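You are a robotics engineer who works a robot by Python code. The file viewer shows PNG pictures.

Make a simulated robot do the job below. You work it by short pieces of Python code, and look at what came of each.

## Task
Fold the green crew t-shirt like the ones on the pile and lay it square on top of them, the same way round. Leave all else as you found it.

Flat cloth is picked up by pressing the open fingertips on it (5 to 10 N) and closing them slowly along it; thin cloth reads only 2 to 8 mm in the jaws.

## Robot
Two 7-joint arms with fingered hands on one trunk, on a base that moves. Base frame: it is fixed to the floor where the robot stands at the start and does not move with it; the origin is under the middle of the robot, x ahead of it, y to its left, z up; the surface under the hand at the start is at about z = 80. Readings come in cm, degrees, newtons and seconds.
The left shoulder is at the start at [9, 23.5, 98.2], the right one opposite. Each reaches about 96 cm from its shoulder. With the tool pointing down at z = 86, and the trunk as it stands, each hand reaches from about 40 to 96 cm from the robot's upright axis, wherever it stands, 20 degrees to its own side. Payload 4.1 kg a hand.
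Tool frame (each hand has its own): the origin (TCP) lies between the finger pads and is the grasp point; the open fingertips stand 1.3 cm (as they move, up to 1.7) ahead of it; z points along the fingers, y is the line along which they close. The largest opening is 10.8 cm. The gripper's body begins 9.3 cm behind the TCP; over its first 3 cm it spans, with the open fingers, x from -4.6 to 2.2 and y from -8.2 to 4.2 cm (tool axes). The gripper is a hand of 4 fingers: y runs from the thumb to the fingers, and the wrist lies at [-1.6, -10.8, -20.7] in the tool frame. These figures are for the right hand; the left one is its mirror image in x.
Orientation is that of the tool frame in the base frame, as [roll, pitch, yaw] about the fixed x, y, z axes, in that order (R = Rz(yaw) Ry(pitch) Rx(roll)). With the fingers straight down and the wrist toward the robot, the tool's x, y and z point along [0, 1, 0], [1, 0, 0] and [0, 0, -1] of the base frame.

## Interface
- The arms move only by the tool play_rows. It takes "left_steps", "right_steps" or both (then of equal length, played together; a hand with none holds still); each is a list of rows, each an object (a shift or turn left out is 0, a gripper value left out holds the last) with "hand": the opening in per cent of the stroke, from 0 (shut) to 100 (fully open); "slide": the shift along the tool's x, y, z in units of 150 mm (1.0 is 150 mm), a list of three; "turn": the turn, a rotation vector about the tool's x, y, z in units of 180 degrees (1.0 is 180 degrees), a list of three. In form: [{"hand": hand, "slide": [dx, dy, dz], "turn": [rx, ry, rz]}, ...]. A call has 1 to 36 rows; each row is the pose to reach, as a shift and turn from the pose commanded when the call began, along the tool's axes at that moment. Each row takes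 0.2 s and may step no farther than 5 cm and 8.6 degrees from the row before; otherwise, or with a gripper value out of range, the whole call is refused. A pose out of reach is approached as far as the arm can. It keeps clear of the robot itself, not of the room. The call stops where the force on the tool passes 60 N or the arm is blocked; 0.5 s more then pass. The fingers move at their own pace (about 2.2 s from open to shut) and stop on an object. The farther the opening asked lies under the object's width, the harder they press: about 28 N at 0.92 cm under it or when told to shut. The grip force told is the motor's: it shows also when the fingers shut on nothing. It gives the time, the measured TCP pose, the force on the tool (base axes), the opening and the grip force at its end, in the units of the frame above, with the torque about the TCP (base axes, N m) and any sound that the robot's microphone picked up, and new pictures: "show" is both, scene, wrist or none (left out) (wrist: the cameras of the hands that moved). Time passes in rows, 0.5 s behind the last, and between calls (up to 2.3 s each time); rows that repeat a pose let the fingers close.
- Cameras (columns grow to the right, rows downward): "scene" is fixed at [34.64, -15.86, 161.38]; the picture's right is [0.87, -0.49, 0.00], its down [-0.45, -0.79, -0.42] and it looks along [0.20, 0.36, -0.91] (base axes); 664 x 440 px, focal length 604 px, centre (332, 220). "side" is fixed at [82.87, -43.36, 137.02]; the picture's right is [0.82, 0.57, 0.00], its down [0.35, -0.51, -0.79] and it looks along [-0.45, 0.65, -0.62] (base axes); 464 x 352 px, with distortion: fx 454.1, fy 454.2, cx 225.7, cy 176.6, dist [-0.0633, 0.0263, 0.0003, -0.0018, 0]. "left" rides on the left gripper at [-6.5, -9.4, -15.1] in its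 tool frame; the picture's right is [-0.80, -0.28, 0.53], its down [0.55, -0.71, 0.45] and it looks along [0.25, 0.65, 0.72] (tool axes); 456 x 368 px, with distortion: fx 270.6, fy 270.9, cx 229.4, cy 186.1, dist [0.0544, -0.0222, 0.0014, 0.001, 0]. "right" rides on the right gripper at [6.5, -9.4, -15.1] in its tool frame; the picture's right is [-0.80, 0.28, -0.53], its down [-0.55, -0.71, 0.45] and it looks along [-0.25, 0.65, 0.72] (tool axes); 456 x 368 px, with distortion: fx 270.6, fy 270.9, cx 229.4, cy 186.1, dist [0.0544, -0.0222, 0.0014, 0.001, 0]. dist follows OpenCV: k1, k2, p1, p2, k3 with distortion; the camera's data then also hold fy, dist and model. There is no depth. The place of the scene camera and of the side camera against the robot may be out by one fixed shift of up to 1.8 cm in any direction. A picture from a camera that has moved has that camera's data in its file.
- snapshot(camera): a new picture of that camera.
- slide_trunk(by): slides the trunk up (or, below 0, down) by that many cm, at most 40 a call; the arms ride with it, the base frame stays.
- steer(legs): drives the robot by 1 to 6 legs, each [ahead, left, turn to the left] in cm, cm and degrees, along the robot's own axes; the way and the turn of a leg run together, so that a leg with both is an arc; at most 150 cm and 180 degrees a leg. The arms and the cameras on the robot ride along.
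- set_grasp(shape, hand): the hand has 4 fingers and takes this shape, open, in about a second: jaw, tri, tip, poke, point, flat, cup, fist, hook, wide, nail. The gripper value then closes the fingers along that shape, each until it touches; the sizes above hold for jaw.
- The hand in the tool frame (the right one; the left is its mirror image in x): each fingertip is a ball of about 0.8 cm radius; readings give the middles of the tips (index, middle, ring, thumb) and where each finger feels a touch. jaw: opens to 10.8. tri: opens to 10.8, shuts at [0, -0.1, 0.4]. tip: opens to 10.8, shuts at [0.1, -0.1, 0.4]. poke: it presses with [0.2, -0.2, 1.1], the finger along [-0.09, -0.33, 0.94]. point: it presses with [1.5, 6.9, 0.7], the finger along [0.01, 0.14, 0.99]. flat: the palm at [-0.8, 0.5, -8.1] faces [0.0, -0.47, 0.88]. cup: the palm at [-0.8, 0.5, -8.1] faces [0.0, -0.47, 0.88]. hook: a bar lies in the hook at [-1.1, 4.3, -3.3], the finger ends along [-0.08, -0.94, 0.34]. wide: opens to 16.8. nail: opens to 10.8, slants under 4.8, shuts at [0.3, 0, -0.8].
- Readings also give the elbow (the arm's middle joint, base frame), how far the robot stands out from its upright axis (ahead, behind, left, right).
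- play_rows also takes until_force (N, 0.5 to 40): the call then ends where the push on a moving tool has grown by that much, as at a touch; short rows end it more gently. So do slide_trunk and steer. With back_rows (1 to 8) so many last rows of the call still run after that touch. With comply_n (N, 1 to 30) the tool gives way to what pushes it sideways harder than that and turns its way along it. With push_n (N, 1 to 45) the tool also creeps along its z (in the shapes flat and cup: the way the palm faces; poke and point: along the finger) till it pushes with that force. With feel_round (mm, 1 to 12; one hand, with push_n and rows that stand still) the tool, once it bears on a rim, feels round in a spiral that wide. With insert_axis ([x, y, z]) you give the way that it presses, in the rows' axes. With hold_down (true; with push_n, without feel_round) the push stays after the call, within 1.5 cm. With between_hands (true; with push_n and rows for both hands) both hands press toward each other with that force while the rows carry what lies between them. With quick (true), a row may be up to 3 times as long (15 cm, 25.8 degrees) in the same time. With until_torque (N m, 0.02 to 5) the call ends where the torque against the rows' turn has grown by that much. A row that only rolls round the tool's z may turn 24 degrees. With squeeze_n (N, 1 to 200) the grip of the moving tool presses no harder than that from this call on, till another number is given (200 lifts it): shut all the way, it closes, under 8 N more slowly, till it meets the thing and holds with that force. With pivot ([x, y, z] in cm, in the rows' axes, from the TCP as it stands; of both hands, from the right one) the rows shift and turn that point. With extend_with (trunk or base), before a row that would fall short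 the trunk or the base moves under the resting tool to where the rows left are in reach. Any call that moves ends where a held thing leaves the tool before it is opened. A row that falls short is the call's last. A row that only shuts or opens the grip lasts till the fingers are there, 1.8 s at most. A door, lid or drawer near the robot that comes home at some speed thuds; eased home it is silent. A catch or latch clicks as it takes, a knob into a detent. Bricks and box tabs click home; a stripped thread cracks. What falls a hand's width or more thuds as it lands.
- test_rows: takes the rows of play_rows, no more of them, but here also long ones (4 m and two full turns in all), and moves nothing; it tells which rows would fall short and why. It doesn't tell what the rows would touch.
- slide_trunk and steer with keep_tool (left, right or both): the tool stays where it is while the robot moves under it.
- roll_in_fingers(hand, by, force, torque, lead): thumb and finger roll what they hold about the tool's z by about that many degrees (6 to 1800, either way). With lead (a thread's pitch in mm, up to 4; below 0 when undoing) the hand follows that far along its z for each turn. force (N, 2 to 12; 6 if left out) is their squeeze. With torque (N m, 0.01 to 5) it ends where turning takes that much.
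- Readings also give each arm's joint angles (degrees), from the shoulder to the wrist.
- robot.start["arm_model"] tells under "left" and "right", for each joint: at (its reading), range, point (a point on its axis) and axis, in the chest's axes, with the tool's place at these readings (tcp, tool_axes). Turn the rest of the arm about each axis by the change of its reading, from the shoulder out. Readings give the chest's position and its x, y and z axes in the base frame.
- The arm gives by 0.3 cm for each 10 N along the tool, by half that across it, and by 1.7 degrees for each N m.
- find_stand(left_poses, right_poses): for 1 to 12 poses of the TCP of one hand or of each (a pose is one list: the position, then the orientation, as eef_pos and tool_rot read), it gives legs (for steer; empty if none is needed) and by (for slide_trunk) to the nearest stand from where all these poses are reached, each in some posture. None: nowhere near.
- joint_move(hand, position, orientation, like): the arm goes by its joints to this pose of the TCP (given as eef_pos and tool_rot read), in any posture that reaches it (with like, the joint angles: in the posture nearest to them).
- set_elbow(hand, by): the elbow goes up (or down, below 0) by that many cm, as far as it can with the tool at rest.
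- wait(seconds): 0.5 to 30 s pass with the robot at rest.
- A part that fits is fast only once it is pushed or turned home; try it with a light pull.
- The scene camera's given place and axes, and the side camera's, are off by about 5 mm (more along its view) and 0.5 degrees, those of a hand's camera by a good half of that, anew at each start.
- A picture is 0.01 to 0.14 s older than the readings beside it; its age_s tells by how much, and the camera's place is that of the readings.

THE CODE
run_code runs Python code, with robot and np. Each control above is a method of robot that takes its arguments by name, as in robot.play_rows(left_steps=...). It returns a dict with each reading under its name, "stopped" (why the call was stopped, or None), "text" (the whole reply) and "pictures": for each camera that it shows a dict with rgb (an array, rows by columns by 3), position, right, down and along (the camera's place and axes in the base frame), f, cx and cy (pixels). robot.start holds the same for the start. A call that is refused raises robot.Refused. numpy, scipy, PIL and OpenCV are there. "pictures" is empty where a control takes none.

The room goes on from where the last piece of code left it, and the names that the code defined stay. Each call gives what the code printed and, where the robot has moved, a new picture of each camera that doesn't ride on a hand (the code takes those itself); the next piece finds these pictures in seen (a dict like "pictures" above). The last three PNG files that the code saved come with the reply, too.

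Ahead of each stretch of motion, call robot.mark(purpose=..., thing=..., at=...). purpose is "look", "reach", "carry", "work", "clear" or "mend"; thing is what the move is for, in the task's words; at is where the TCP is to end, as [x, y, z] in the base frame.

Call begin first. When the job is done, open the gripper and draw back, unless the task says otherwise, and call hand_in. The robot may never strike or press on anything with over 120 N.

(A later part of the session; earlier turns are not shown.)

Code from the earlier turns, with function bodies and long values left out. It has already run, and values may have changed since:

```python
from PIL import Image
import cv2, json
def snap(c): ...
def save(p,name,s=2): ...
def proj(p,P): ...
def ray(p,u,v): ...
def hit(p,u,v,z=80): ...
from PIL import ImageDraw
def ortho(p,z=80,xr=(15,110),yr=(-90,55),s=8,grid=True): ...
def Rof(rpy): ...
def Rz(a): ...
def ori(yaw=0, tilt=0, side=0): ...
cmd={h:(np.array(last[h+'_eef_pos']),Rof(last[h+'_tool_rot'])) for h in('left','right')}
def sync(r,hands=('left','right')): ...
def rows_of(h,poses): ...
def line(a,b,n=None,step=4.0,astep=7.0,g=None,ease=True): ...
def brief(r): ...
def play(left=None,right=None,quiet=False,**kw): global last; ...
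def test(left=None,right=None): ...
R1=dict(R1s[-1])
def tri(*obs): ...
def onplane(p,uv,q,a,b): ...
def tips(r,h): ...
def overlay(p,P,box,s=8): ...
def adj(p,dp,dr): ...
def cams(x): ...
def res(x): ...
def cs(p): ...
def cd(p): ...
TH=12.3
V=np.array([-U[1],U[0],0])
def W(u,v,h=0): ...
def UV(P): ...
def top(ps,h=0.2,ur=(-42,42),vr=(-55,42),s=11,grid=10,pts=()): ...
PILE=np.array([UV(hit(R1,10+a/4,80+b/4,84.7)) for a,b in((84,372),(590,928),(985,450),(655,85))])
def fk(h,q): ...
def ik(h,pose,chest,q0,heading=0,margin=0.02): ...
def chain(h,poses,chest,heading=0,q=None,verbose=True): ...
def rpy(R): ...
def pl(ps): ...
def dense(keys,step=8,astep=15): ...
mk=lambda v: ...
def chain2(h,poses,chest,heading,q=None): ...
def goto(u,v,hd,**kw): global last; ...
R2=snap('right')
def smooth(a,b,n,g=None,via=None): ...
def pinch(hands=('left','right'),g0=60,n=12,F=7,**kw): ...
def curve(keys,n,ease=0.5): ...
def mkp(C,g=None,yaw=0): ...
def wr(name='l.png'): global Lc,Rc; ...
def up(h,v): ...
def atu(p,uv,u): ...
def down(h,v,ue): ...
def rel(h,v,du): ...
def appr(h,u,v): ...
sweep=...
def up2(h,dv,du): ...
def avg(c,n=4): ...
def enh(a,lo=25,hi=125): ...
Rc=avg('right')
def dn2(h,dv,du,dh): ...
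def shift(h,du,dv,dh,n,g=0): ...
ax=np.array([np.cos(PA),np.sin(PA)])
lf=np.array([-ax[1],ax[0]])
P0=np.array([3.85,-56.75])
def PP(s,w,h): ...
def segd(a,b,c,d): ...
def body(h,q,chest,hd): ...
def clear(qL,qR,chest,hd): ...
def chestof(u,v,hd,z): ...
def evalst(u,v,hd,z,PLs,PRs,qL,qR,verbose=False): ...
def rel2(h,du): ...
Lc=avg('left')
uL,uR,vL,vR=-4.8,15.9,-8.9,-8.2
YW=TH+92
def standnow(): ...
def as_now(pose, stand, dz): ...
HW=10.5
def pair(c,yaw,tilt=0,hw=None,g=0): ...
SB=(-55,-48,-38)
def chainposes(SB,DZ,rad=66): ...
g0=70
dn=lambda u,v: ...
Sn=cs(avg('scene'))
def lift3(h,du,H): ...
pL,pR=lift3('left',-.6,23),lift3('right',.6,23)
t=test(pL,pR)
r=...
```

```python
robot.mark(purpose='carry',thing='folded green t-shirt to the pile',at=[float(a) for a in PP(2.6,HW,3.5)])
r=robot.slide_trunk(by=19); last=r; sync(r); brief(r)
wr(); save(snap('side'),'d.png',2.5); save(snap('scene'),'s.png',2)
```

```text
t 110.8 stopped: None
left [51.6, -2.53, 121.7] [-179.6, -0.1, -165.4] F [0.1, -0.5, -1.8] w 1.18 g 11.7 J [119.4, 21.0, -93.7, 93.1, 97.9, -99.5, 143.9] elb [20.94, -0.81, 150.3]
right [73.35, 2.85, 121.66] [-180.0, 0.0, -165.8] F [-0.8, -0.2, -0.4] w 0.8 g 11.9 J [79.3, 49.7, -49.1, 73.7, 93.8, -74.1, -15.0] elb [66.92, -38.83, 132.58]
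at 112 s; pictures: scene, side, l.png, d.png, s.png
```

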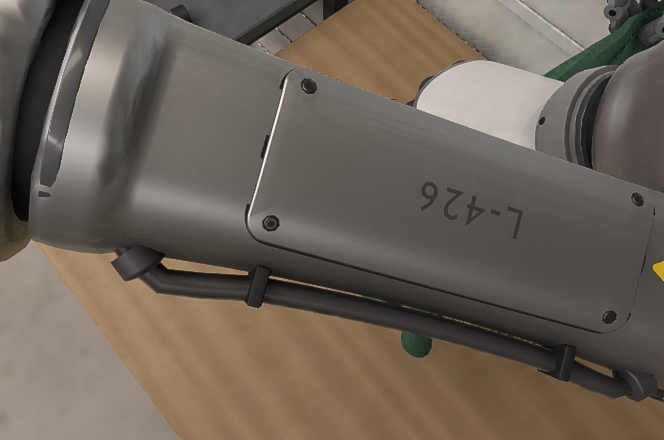

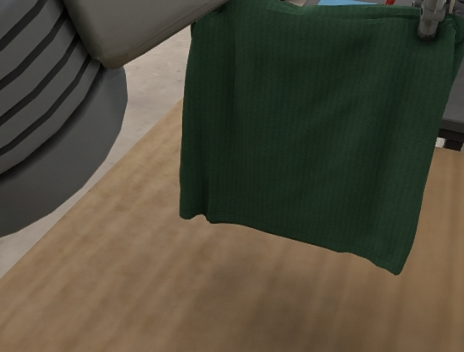

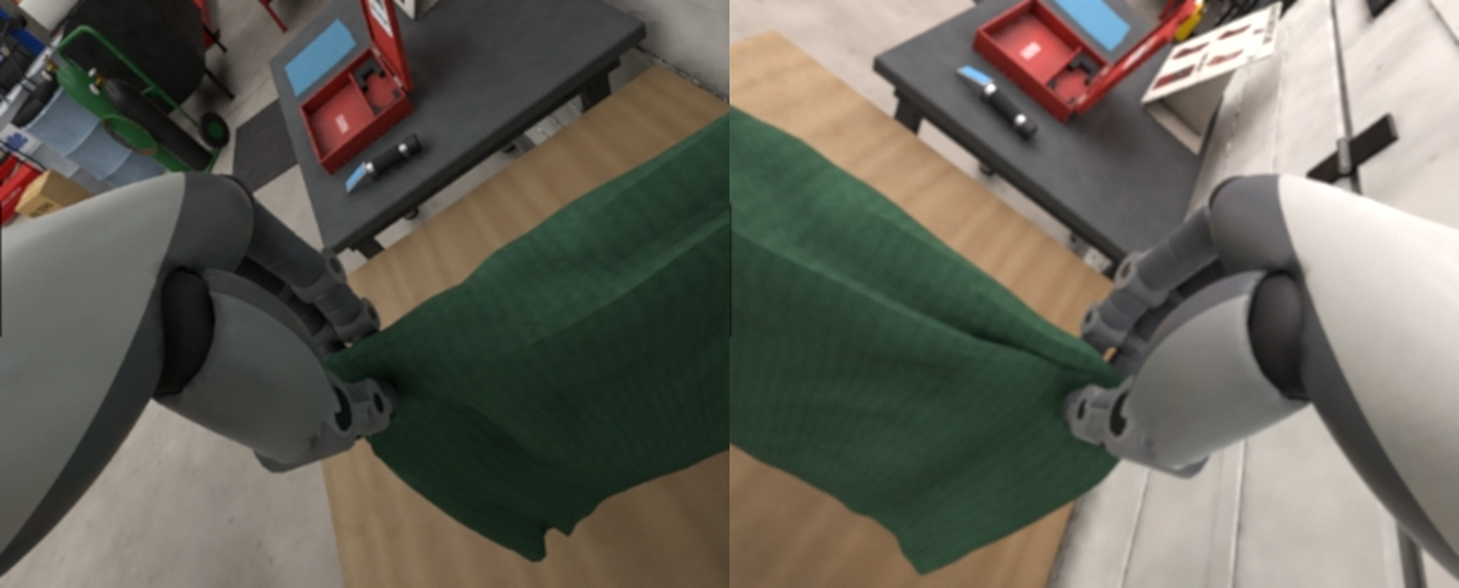

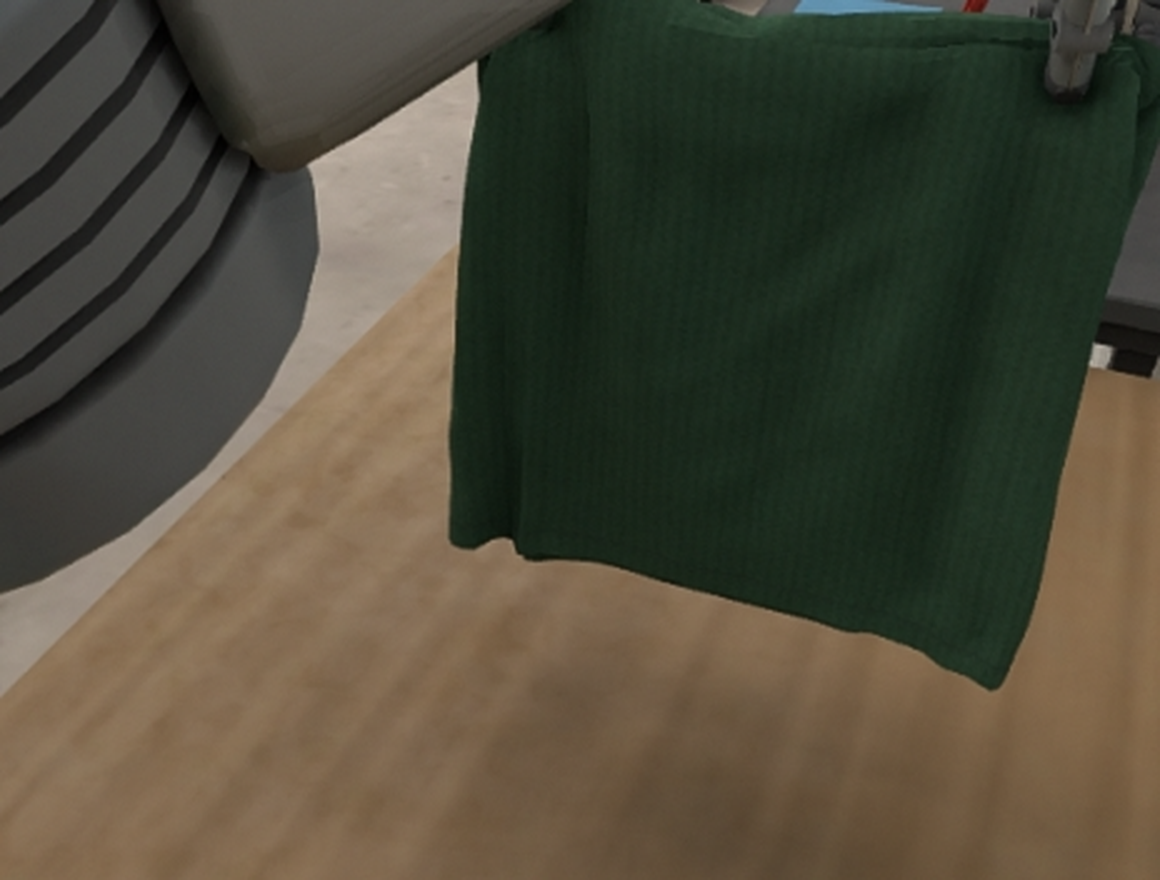

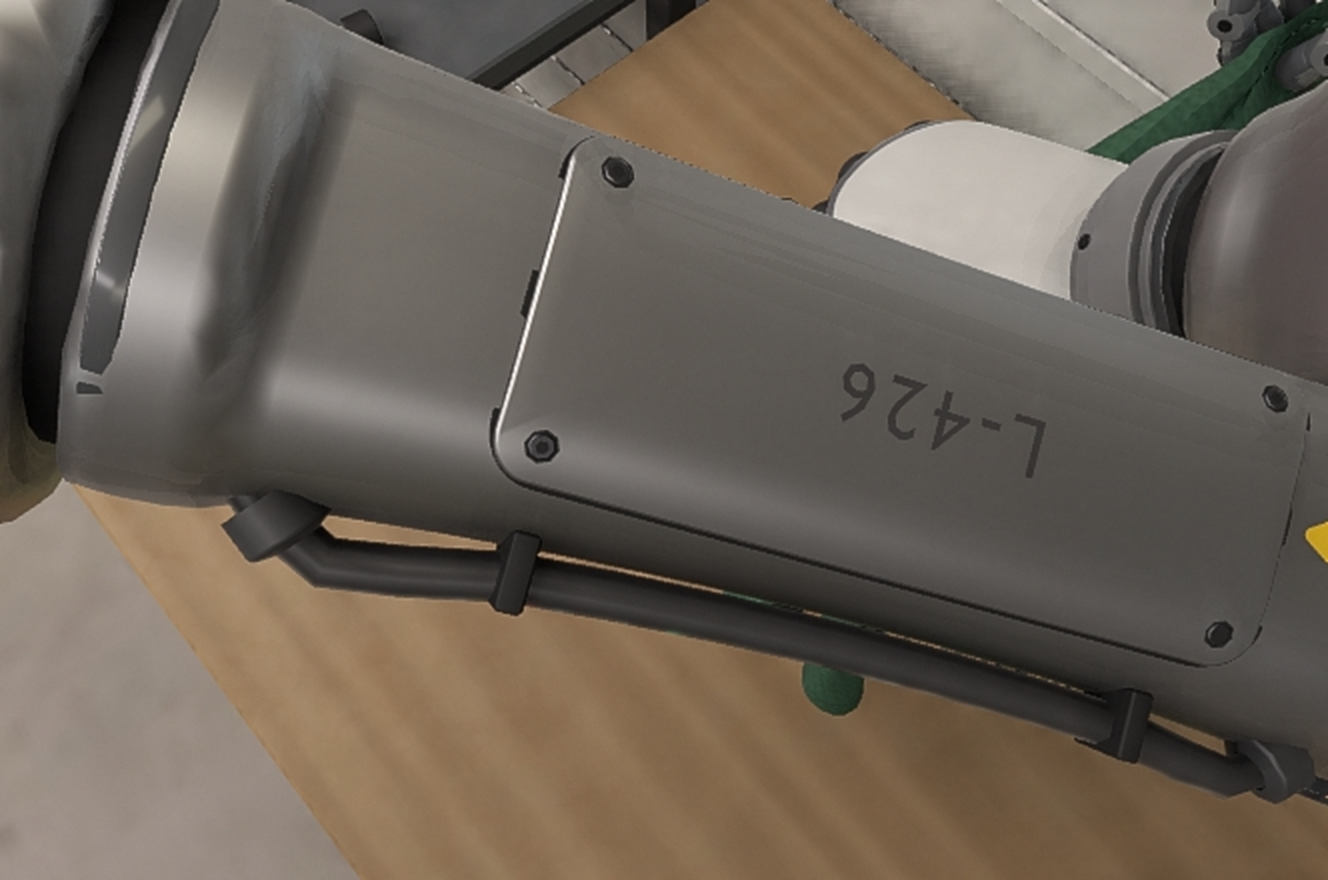

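```python
Dn=cd(snap('side'))
print('hem corners',UV(tri((Dn,182,217),(Lc,336,349))),UV(tri((Dn,399,275),(Rc,120,357))))
HW=float(np.linalg.norm(cmd['left'][0]-cmd['right'][0]))/2; print(HW)
c0=(cmd['left'][0]+cmd['right'][0])/2
cB=W(SB[0]+66*np.cos(np.radians(-29)),SB[1]+66*np.sin(np.radians(-29)),42)
c1,_=as_now((cB,ori(TH-69.3)),SB,0); y1=standnow()[1]+(-69.3-SB[2]); print(UV(c0),UV(c1),y1-TH)
HW=11.05
pL=[];pR=[]; n=24
for i in range(1,n+1):
    t=i/n; s=.3*t+.7*(3*t*t-2*t**3)
    a,b=pair(c0+(c1-c0)*s,YW+(y1-YW)*s); pL.append(a);pR.append(b)
t=test(pL,pR); print(t)
if t.startswith('every'):
    r=play(pL,pR); print(r['left_fingertips'],r['right_fingertips'])
    wr(); save(snap('side'),'d.png',2.5); save(snap('scene'),'s.png',2)
```

```text
hem corners [ -8.9  -13.94  11.83] [ 20.67 -13.54  11.95]
11.20277309419413
[ 5.68 -8.55 41.48] [-13.27   8.24  42.  ] 6.800000000000001
every row is in reach
left fingertips at the last pose, as now bent (base frame): [[38.2, 22.7, 121.9], [37.8, 24.4, 121.9], [36.8, 26.0, 122.3], [36.0, 22.7, 122.1]]
right fingertips at the last pose, as now bent (base frame): [[44.5, 3.2, 121.9], [45.1, 1.5, 121.9], [45.4, -0.3, 122.2], [42.6, 1.7, 122.0]]
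t 118.6 stopped: None
left [36.77, 23.13, 122.24] [179.8, 0.3, 109.0] F [-0.8, 0.8, -0.8] w 1.03 g 11.9 J [103.0, 68.7, -93.8, 105.2, 91.4, -46.3, 30.7] elb [-7.89, 13.1, 145.99]
right [43.73, 2.21, 122.28] [180.0, 0.3, 109.4] F [0.0, 0.1, -0.2] w 0.61 g 12.1 J [107.1, 35.7, -81.8, 114.1, 79.3, -102.2, 128.4] elb [57.34, -28.32, 145.68]
[[-0.95, 1.19, 0.46], [0.94, 1.45, 0.43], [2.76, 0.76, 0.04], [-0.08, -0.92, 0.08]] [[0.93, 0.93, 0.41], [-0.86, 1.03, 0.38], [-2.68, 0.59, 0.01], [0.07, -1.09, 0.32]]
at 119 s; pictures: scene, side, l.png, d.png, s.png
```

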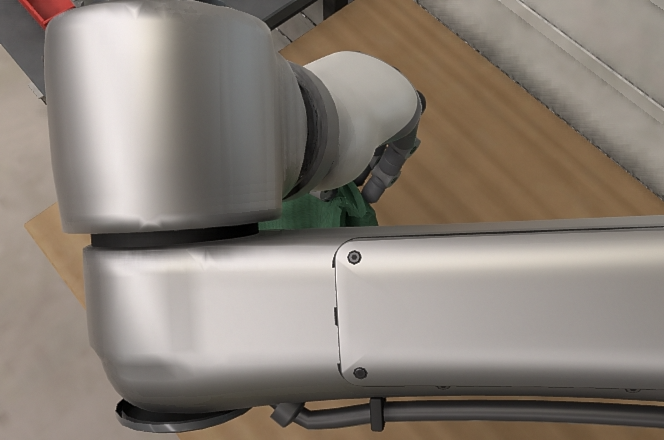

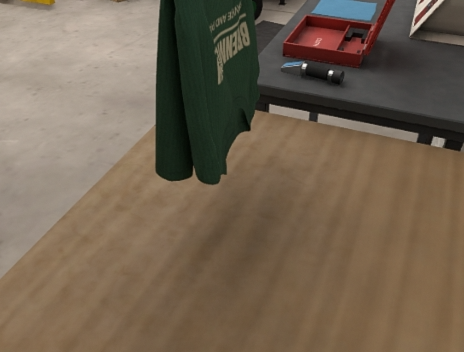

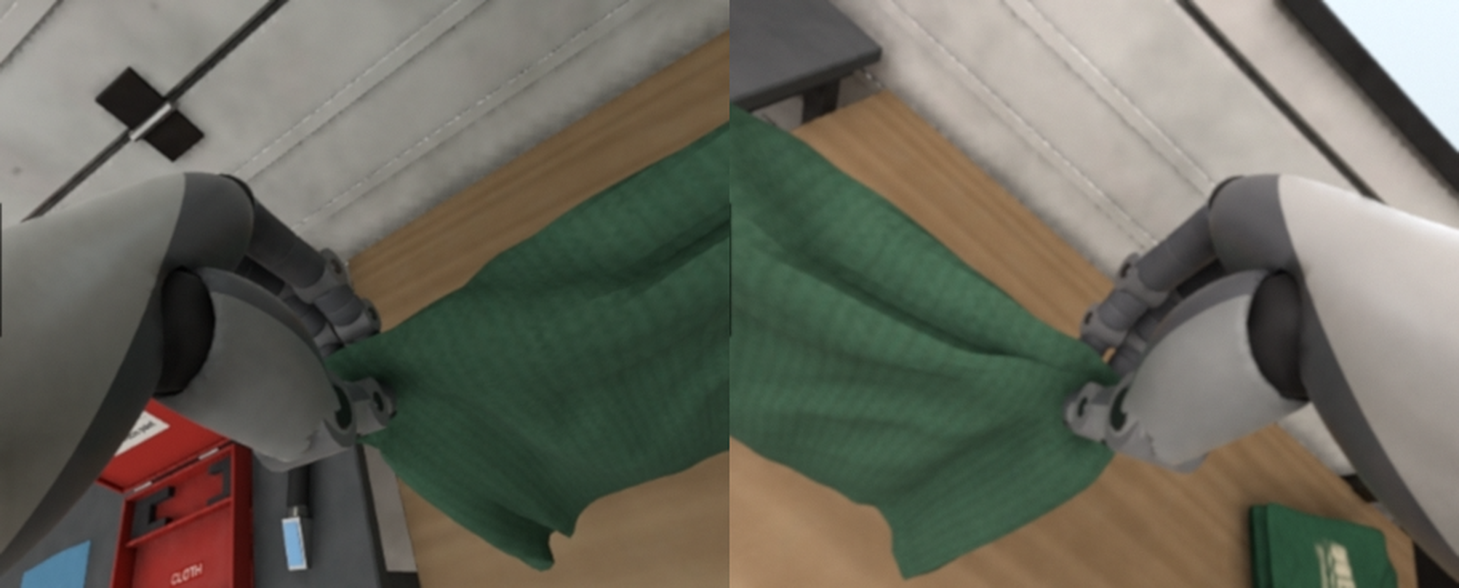

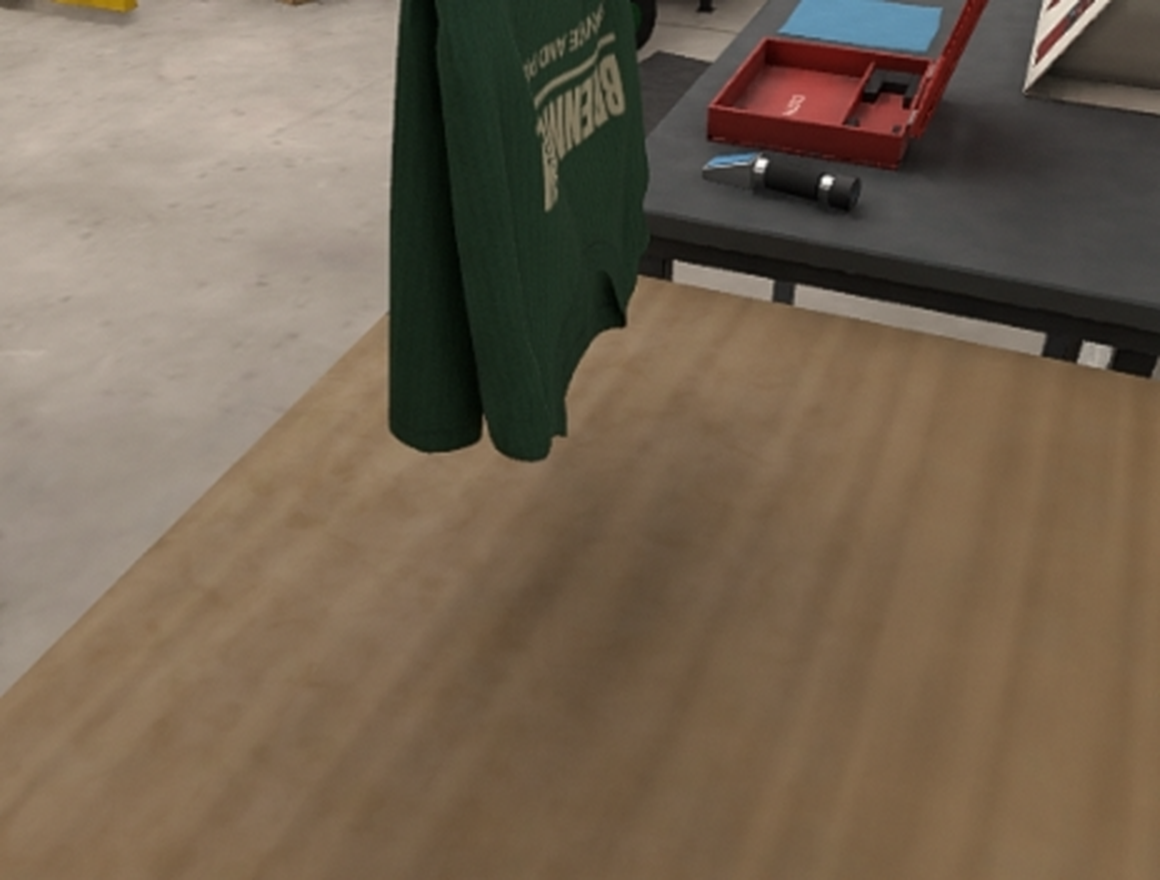

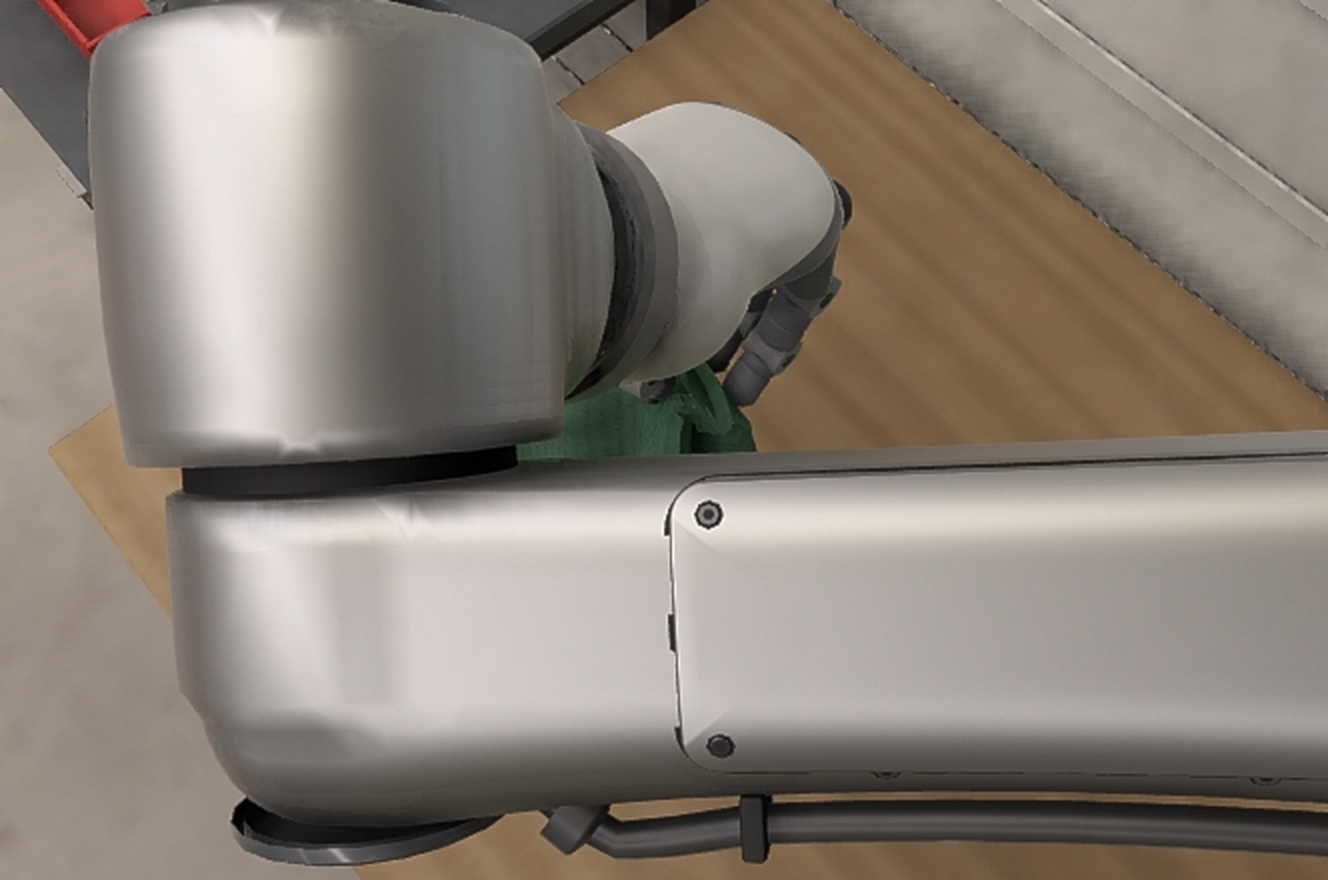

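```python
r=goto(*SB); print(r['left_fingertips'],r['right_fingertips'])
def SW(P): q=UV(P); return np.array([(q[:2]-P0)@ax,(q[:2]-P0)@lf,q[2]-4.7])
print(SW(r['left_eef_pos']),SW(r['right_eef_pos']))
wr()
def ptop(ps,h=0,sr=(-12,48),wr_=(-28,28),s=15,box=True):
    if isinstance(ps,dict): ps=[ps]
    ss=sr[1]-np.arange(int((sr[1]-sr[0])*s))/s; ws=wr_[1]-np.arange(int((wr_[1]-wr_[0])*s))/s
    A,B=np.meshgrid(ss,ws,indexing='ij'); o=PP(0,0,h); P=o+A[...,None]*(PP(1,0,h)-o)+B[...,None]*(PP(0,1,h)-o)
    out=np.zeros(A.shape+(3,),'u1')
    for p in ps[::-1]:
        u,v=proj(p,P); im=cv2.remap(p['rgb'],u.astype('f4'),v.astype('f4'),cv2.INTER_CUBIC)
        m=(u>=0)&(v>=0)&(u<p['rgb'].shape[1]-1)&(v<p['rgb'].shape[0]-1); out[m]=im[m]
    im=Image.fromarray(np.clip(out*1.4,0,255).astype('u1')); d=ImageDraw.Draw(im,'RGBA')
    for x in range(int(np.ceil(sr[0]/5))*5,int(sr[1])+1,5):
        rr=(sr[1]-x)*s; d.line([(0,rr),(im.width,rr)],fill=(255,255,255,50)); d.text((2,rr),str(x),fill=(255,255,0,255))
    for y in range(int(np.ceil(wr_[0]/5))*5,int(wr_[1])+1,5):
        c=(wr_[1]-y)*s; d.line([(c,0),(c,im.height)],fill=(255,255,255,50)); d.text((c+2,2),str(y),fill=(255,255,0,255))
    if box:
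        pts=[((q[:2]-P0)@ax,(q[:2]-P0)@lf) for q in PILE]; d.line([((wr_[1]-q[1])*s,(sr[1]-q[0])*s) for q in pts+pts[:1]],fill=(255,0,0,220))
    return np.array(im)
save(np.hstack([ptop(Lc,s=11),ptop(Rc,s=11)]),'a.png',1); save(np.hstack([ptop(R1,s=11),ptop(R2,s=11)]),'b.png',1)
```

```text
t 123.5 stopped: None
left [84.36, -64.09, 122.1] [179.7, 0.0, 32.9] F [-0.6, -1.0, -0.8] w 0.99 g 12.0 J [103.0, 68.8, -93.9, 105.5, 90.8, -46.2, 31.1] elb [63.9, -23.07, 145.6]
right [65.62, -76.08, 122.23] [180.0, 0.4, 33.3] F [0.8, 0.1, 0.3] w 0.67 g 11.9 J [107.1, 35.6, -81.8, 114.1, 79.3, -102.2, 128.5] elb [39.15, -96.45, 146.21]
stand [-55.18 -48.43   0.  ] -38.3
[[-0.95, 1.19, 0.46], [0.94, 1.45, 0.43], [2.76, 0.76, 0.04], [-0.09, -0.89, 0.24]] [[0.93, 0.93, 0.41], [-0.86, 1.03, 0.38], [-2.68, 0.59, 0.01], [0.07, -1.09, 0.32]]
[21.36  2.12 37.2 ] [ 21.21 -20.13  37.33]
at 124 s; pictures: scene, side, l.png, a.png, b.png
```

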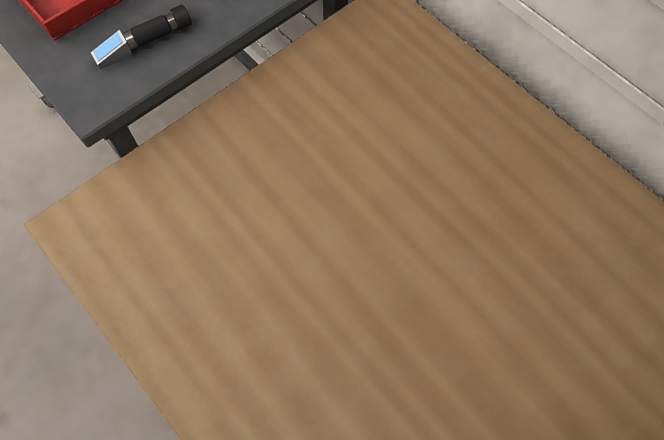

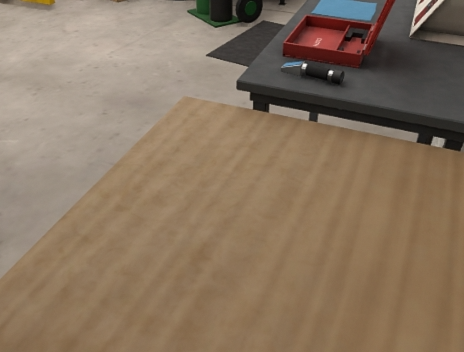

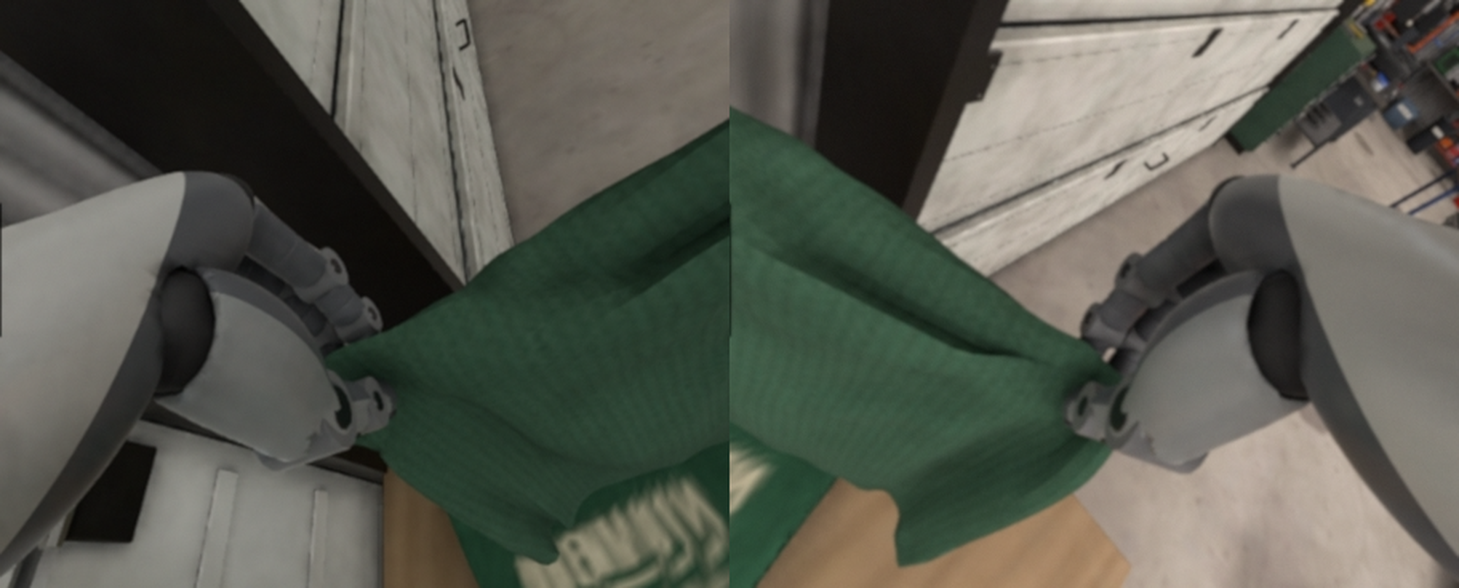

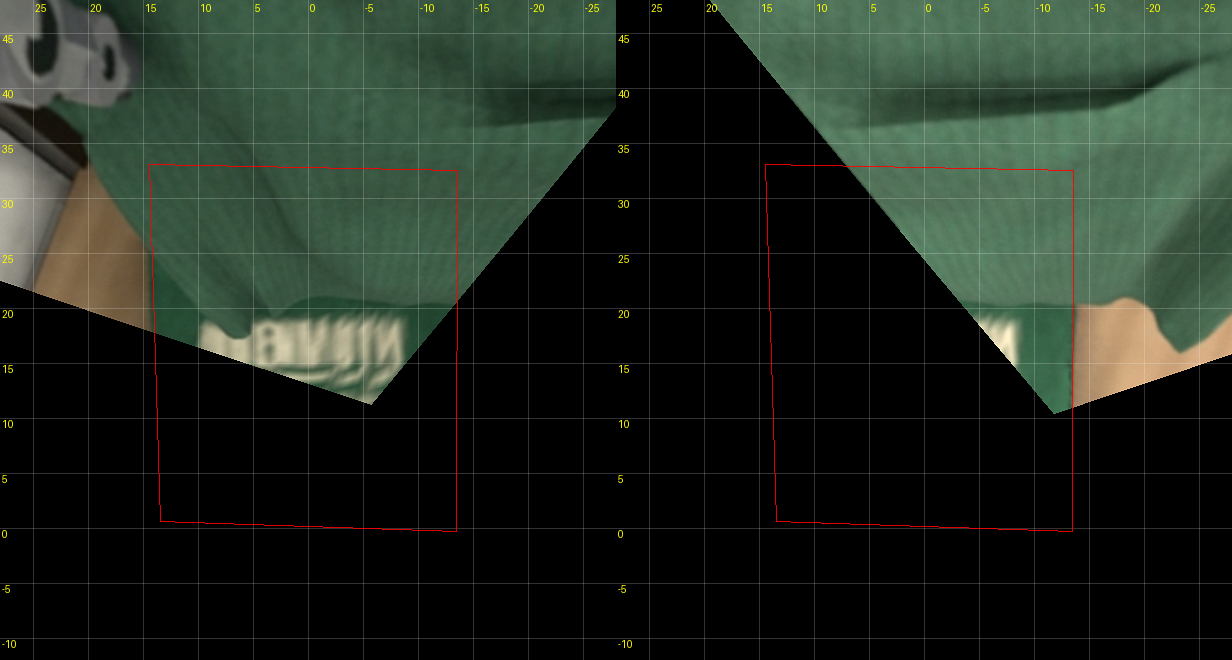

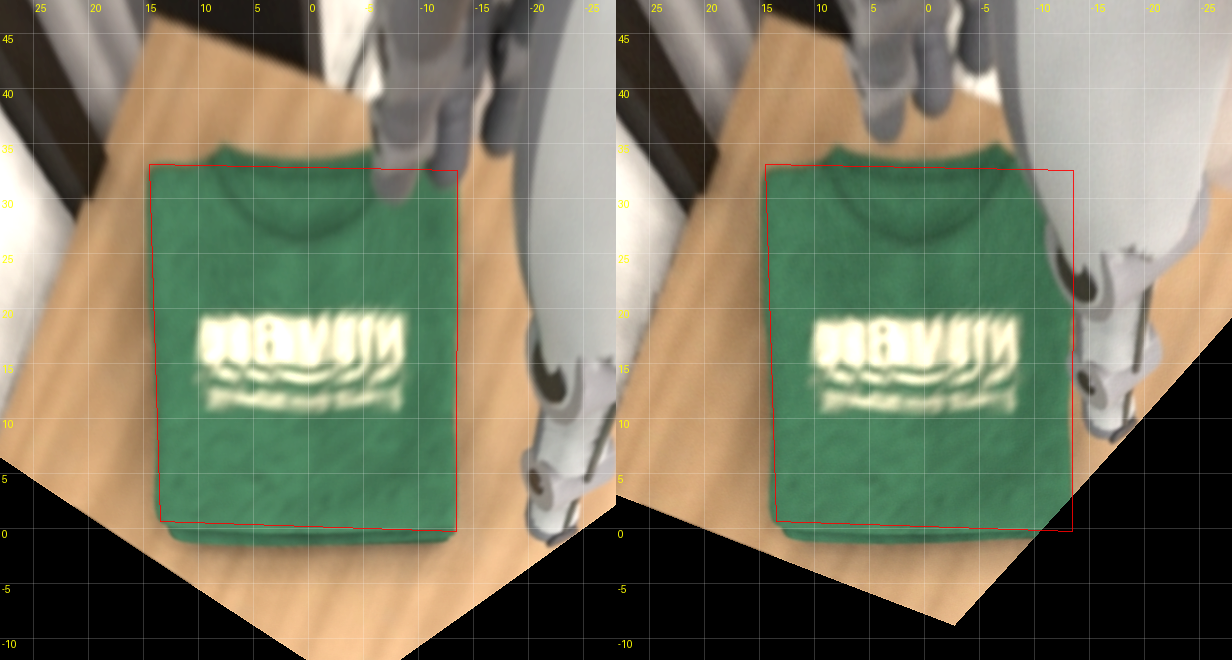

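```python
a=(SW(cmd['left'][0])+SW(cmd['right'][0]))/2; YP=TH-68.8
C1=curve([[*a,0],[31,-3,36,0],[38.3,.7,32.5,0]],11,0.6)
C2=curve([[38.3,.7,32.5,0],[37.8,.7,29,0],[32,.65,27,0],[25,.55,22.3,2],[17,.45,15.3,6],[9.8,.35,8.6,12],[5.2,.3,5.0,17]],25,0.45)
def mkq(C,g=0):
    P=[pair(PP(*c[:3]),YP,c[3],g=g) for c in C]; return [p[0] for p in P],[p[1] for p in P]
pL,pR=mkq(np.vstack([C1,C2]))
print(test(pL,pR))
eL,eR=mkq([[2.6,.2,3.5,20],[0,.2,4.2,12],[-1,.2,8,5]])
print(test(pL[::2]+eL,pR[::2]+eR))
print(UV(pL[10][0]),UV(pR[10][0]))
```

```text
every row is in reach
left fingertips at the last pose, as now bent (base frame): [[83.3, -47.1, 90.0], [85.0, -46.2, 90.1], [86.1, -44.6, 90.3], [82.8, -45.0, 89.6]]
right fingertips at the last pose, as now bent (base frame): [[66.3, -58.0, 89.9], [64.9, -59.0, 89.9], [63.1, -59.6, 90.1], [64.5, -56.7, 89.4]]
every row is in reach
left fingertips at the last pose, as now bent (base frame): [[79.8, -41.9, 92.7], [81.5, -41.0, 92.8], [82.6, -39.5, 93.1], [79.3, -39.8, 92.8]]
right fingertips at the last pose, as now bent (base frame): [[62.8, -52.8, 92.7], [61.4, -53.9, 92.7], [59.6, -54.4, 92.9], [61.0, -51.5, 92.6]]
[ 28.35 -88.33  37.2 ] [  7.74 -96.33  37.2 ]
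at 126 s; pictures: scene, side
```

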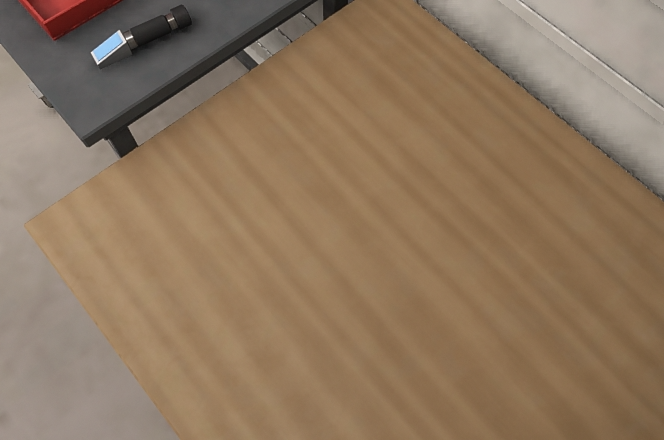

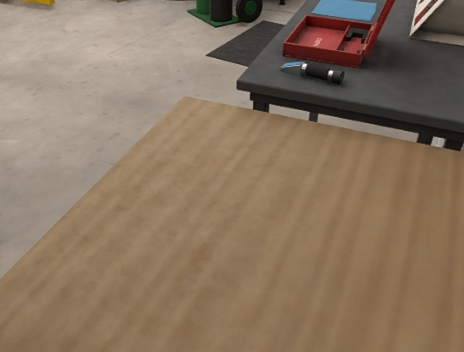

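```python
def wallview(p,u,vr=(-125,-55),hr=(-5,70),s=8):
    hs=hr[1]-np.arange(int((hr[1]-hr[0])*s))/s; vs=vr[1]-np.arange(int((vr[1]-vr[0])*s))/s
    A,B=np.meshgrid(hs,vs,indexing='ij'); P=W(u,0,0)+A[...,None]*np.array([0,0,1.])+B[...,None]*V
    x,y=proj(p,P); im=cv2.remap(p['rgb'],x.astype('f4'),y.astype('f4'),cv2.INTER_CUBIC)
    im=Image.fromarray((255*(im/255.)**.55).astype('u1')); d=ImageDraw.Draw(im,'RGBA')
    for h in range(0,70,10): d.line([(0,(hr[1]-h)*s),(im.width,(hr[1]-h)*s)],fill=(255,0,0,70)); d.text((2,(hr[1]-h)*s),str(h),fill=(255,255,0,255))
    for v in range(-120,-55,10): d.line([((vr[1]-v)*s,0),((vr[1]-v)*s,im.height)],fill=(255,0,0,70)); d.text(((vr[1]-v)*s,2),str(v),fill=(255,255,0,255))
    return np.array(im)
save(np.hstack([wallview(p,37) for p in (R1,R2,Lc)]),'a.png',0.9)
save((255*(Lc['rgb']/255.)**.55).astype('u1'),'l.png',2.2)
save((255*(R2['rgb']/255.)**.55).astype('u1'),'r.png',2.2)
print([UV(p['position']) for p in (R1,R2,Lc,Rc)])
```

```text
[array([ -6.15, -46.2 ,  46.83]), array([ -2.08, -51.48,  46.73]), array([  4.02, -69.61,  56.96]), array([ -4.4 , -72.5 ,  57.07])]
at 126 s; pictures: a.png, l.png, r.png
```

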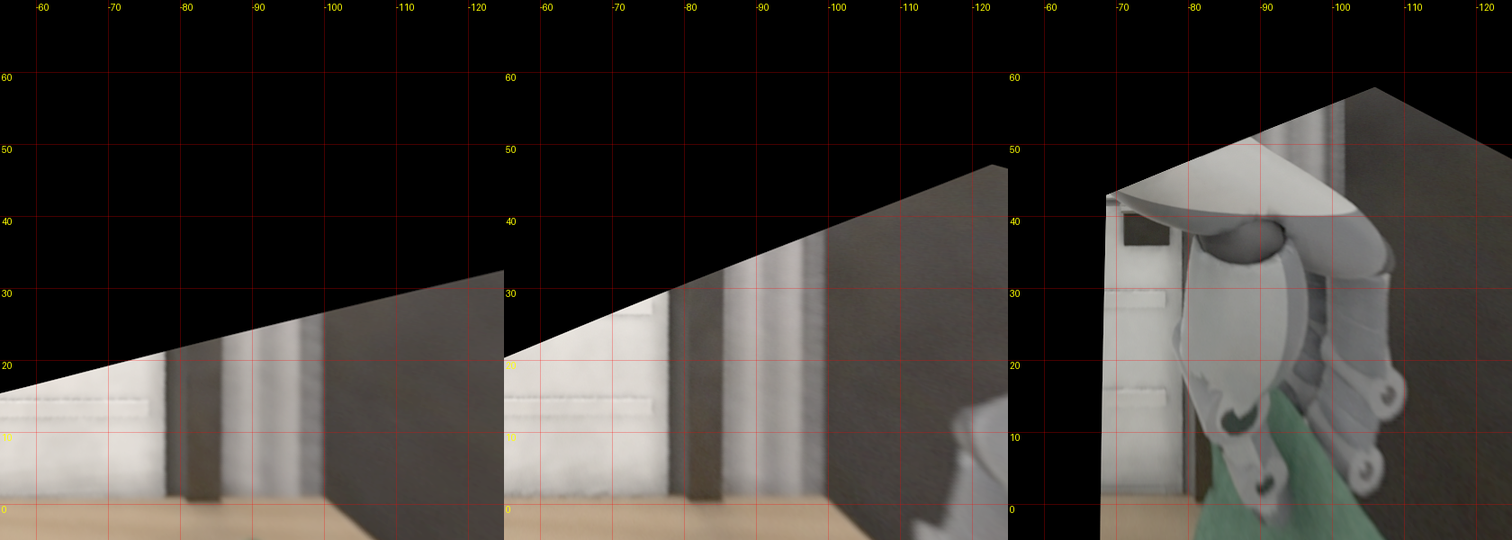

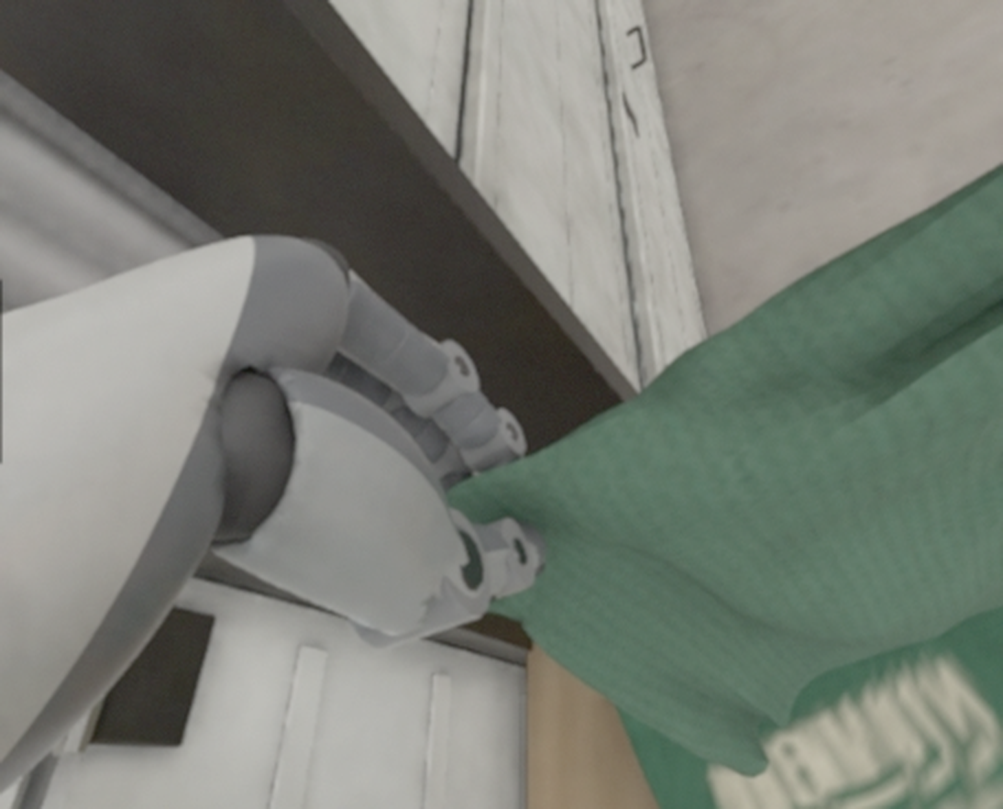

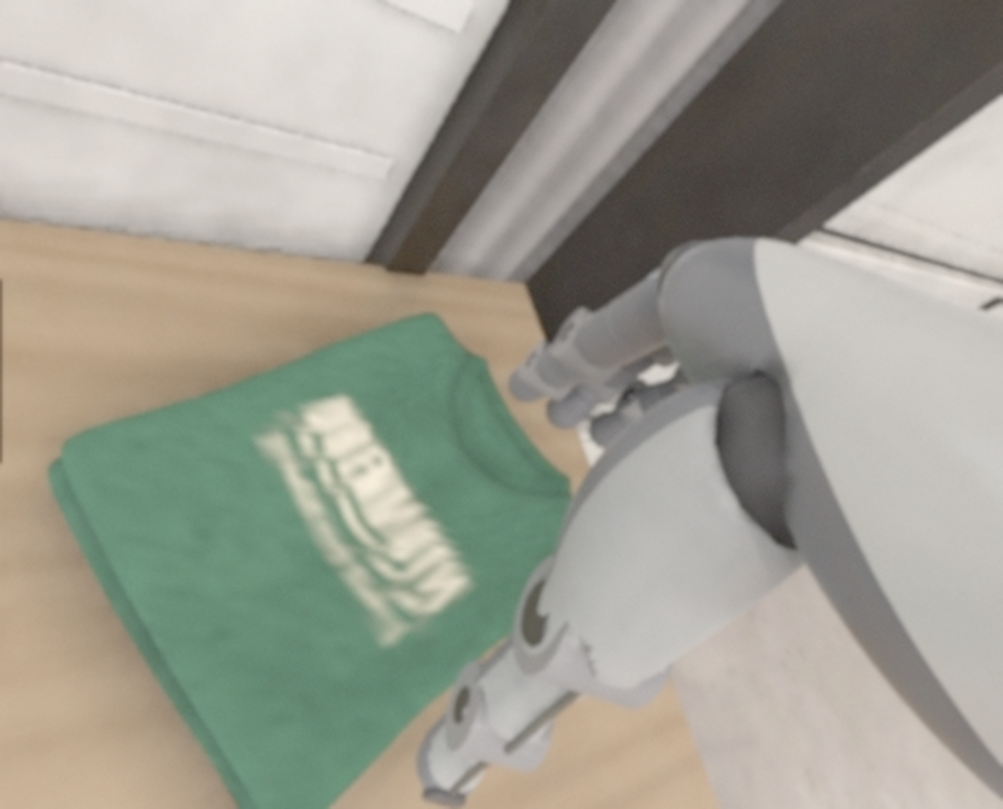

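```python
C1=curve([[*a,0],[31,-3.2,36,0],[38,.3,32.5,0]],12,0.7)
pL,pR=mkq(C1)
r=play(pL,pR); print(r['left_fingertips'],r['right_fingertips'])
wr(); save(np.hstack([ptop(Lc,s=11),ptop(Rc,s=11)]),'a.png',1)
print(SW(r['left_eef_pos']),SW(r['right_eef_pos']))
```

```text
t 129.9 stopped: None
left [101.52, -73.1, 117.52] [-179.8, -0.2, 33.4] F [-0.7, 0.5, -1.3] w 0.98 g 12.1 J [94.2, 32.3, -80.4, 33.8, 106.7, -57.0, -12.3] elb [66.63, -45.85, 136.87]
right [82.74, -84.99, 117.57] [-180.0, -0.1, 33.5] F [0.3, -0.2, -1.6] w 0.67 g 11.9 J [101.7, 24.3, -89.7, 73.1, 70.4, -85.4, 101.9] elb [44.12, -92.04, 140.11]
[[-0.95, 1.19, 0.46], [0.94, 1.45, 0.43], [2.76, 0.76, 0.04], [-0.09, -0.89, 0.24]] [[0.93, 0.93, 0.41], [-0.86, 1.03, 0.38], [-2.68, 0.59, 0.01], [0.07, -1.09, 0.32]]
[38.26 11.6  32.62] [ 38.01 -10.63  32.67]
at 130 s; pictures: scene, side, l.png, a.png
```

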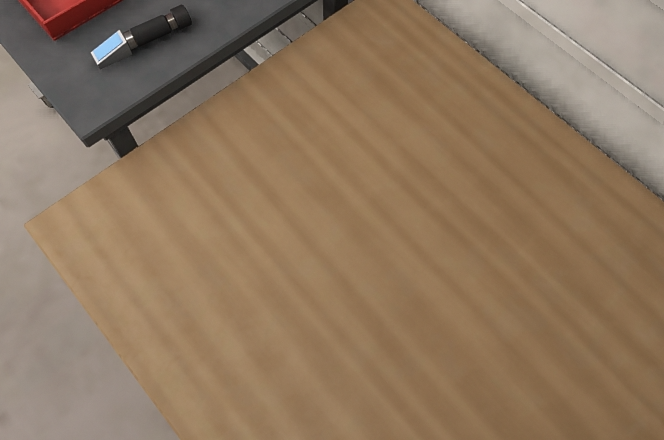

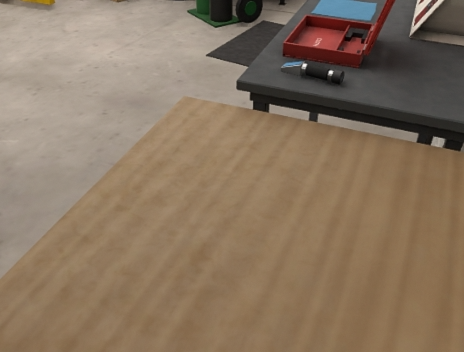

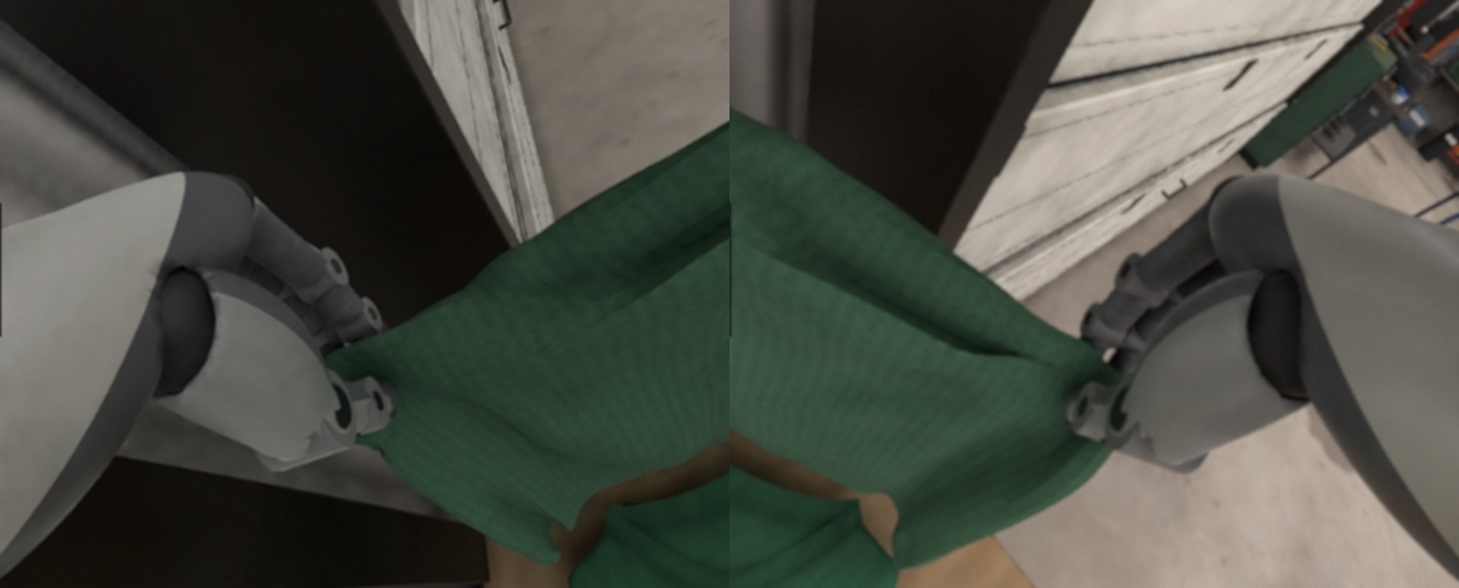

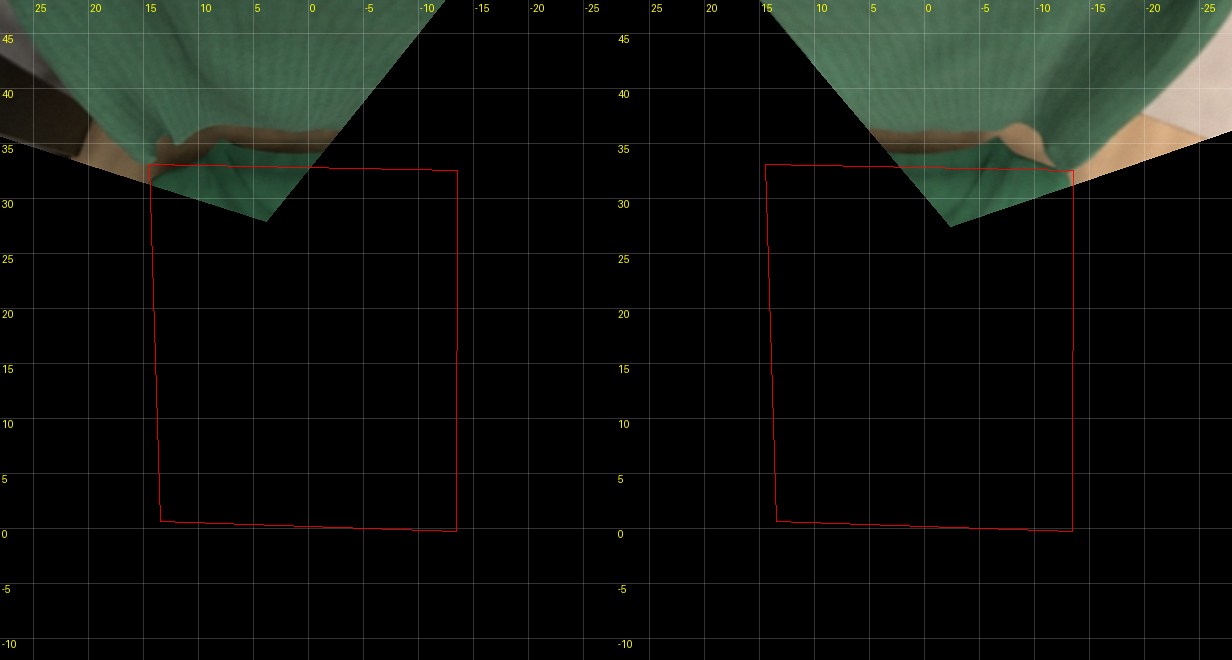

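```python
C2=curve([[38,.3,32.5,0],[37.6,.4,29,0],[32,.5,27,0],[25,.5,22.3,2],[17,.45,15.3,6],[9.8,.35,8.8,12],[5.2,.3,5.4,17]],32,0.45)
pL,pR=mkq(C2)
t=test(pL,pR); print(t)
if t.startswith('every'):
    r=play(pL,pR); print(r['left_fingertips'],r['right_fingertips'])
    wr(); save(np.hstack([ptop(Lc,h=2.5,s=11),ptop(Rc,h=2.5,s=11)]),'a.png',1)
    print(SW(r['left_eef_pos']),SW(r['right_eef_pos']))
```

```text
every row is in reach
left fingertips at the last pose, as now bent (base frame): [[83.3, -47.1, 90.4], [84.9, -46.2, 90.5], [86.1, -44.6, 90.7], [82.8, -45.0, 90.0]]
right fingertips at the last pose, as now bent (base frame): [[66.3, -57.9, 90.3], [64.9, -59.0, 90.3], [63.1, -59.5, 90.4], [64.5, -56.7, 89.8]]
t 139.3 stopped: None
left [83.13, -45.5, 90.47] [163.1, 0.0, 33.6] F [-0.6, -1.1, -0.2] w 0.74 g 12.6 J [28.1, 75.7, -62.5, 104.9, 21.0, -9.5, 51.2] elb [55.21, -6.66, 120.96]
right [65.05, -57.56, 90.47] [163.0, 0.1, 33.7] F [0.1, -0.9, -1.0] w 0.68 g 11.7 J [81.5, -8.4, -104.9, 88.1, 47.4, -110.5, 150.2] elb [46.64, -75.94, 120.37]
[[-0.95, 1.19, 0.46], [0.92, 1.43, 0.51], [2.76, 0.61, 0.07], [-0.09, -0.89, 0.24]] [[0.93, 0.93, 0.41], [-0.86, 1.03, 0.38], [-2.68, 0.59, 0.01], [0.04, -1.02, 0.22]]
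[ 5.1  11.21  5.57] [  5.37 -10.52   5.57]
at 139 s; pictures: scene, side, l.png, a.png
```

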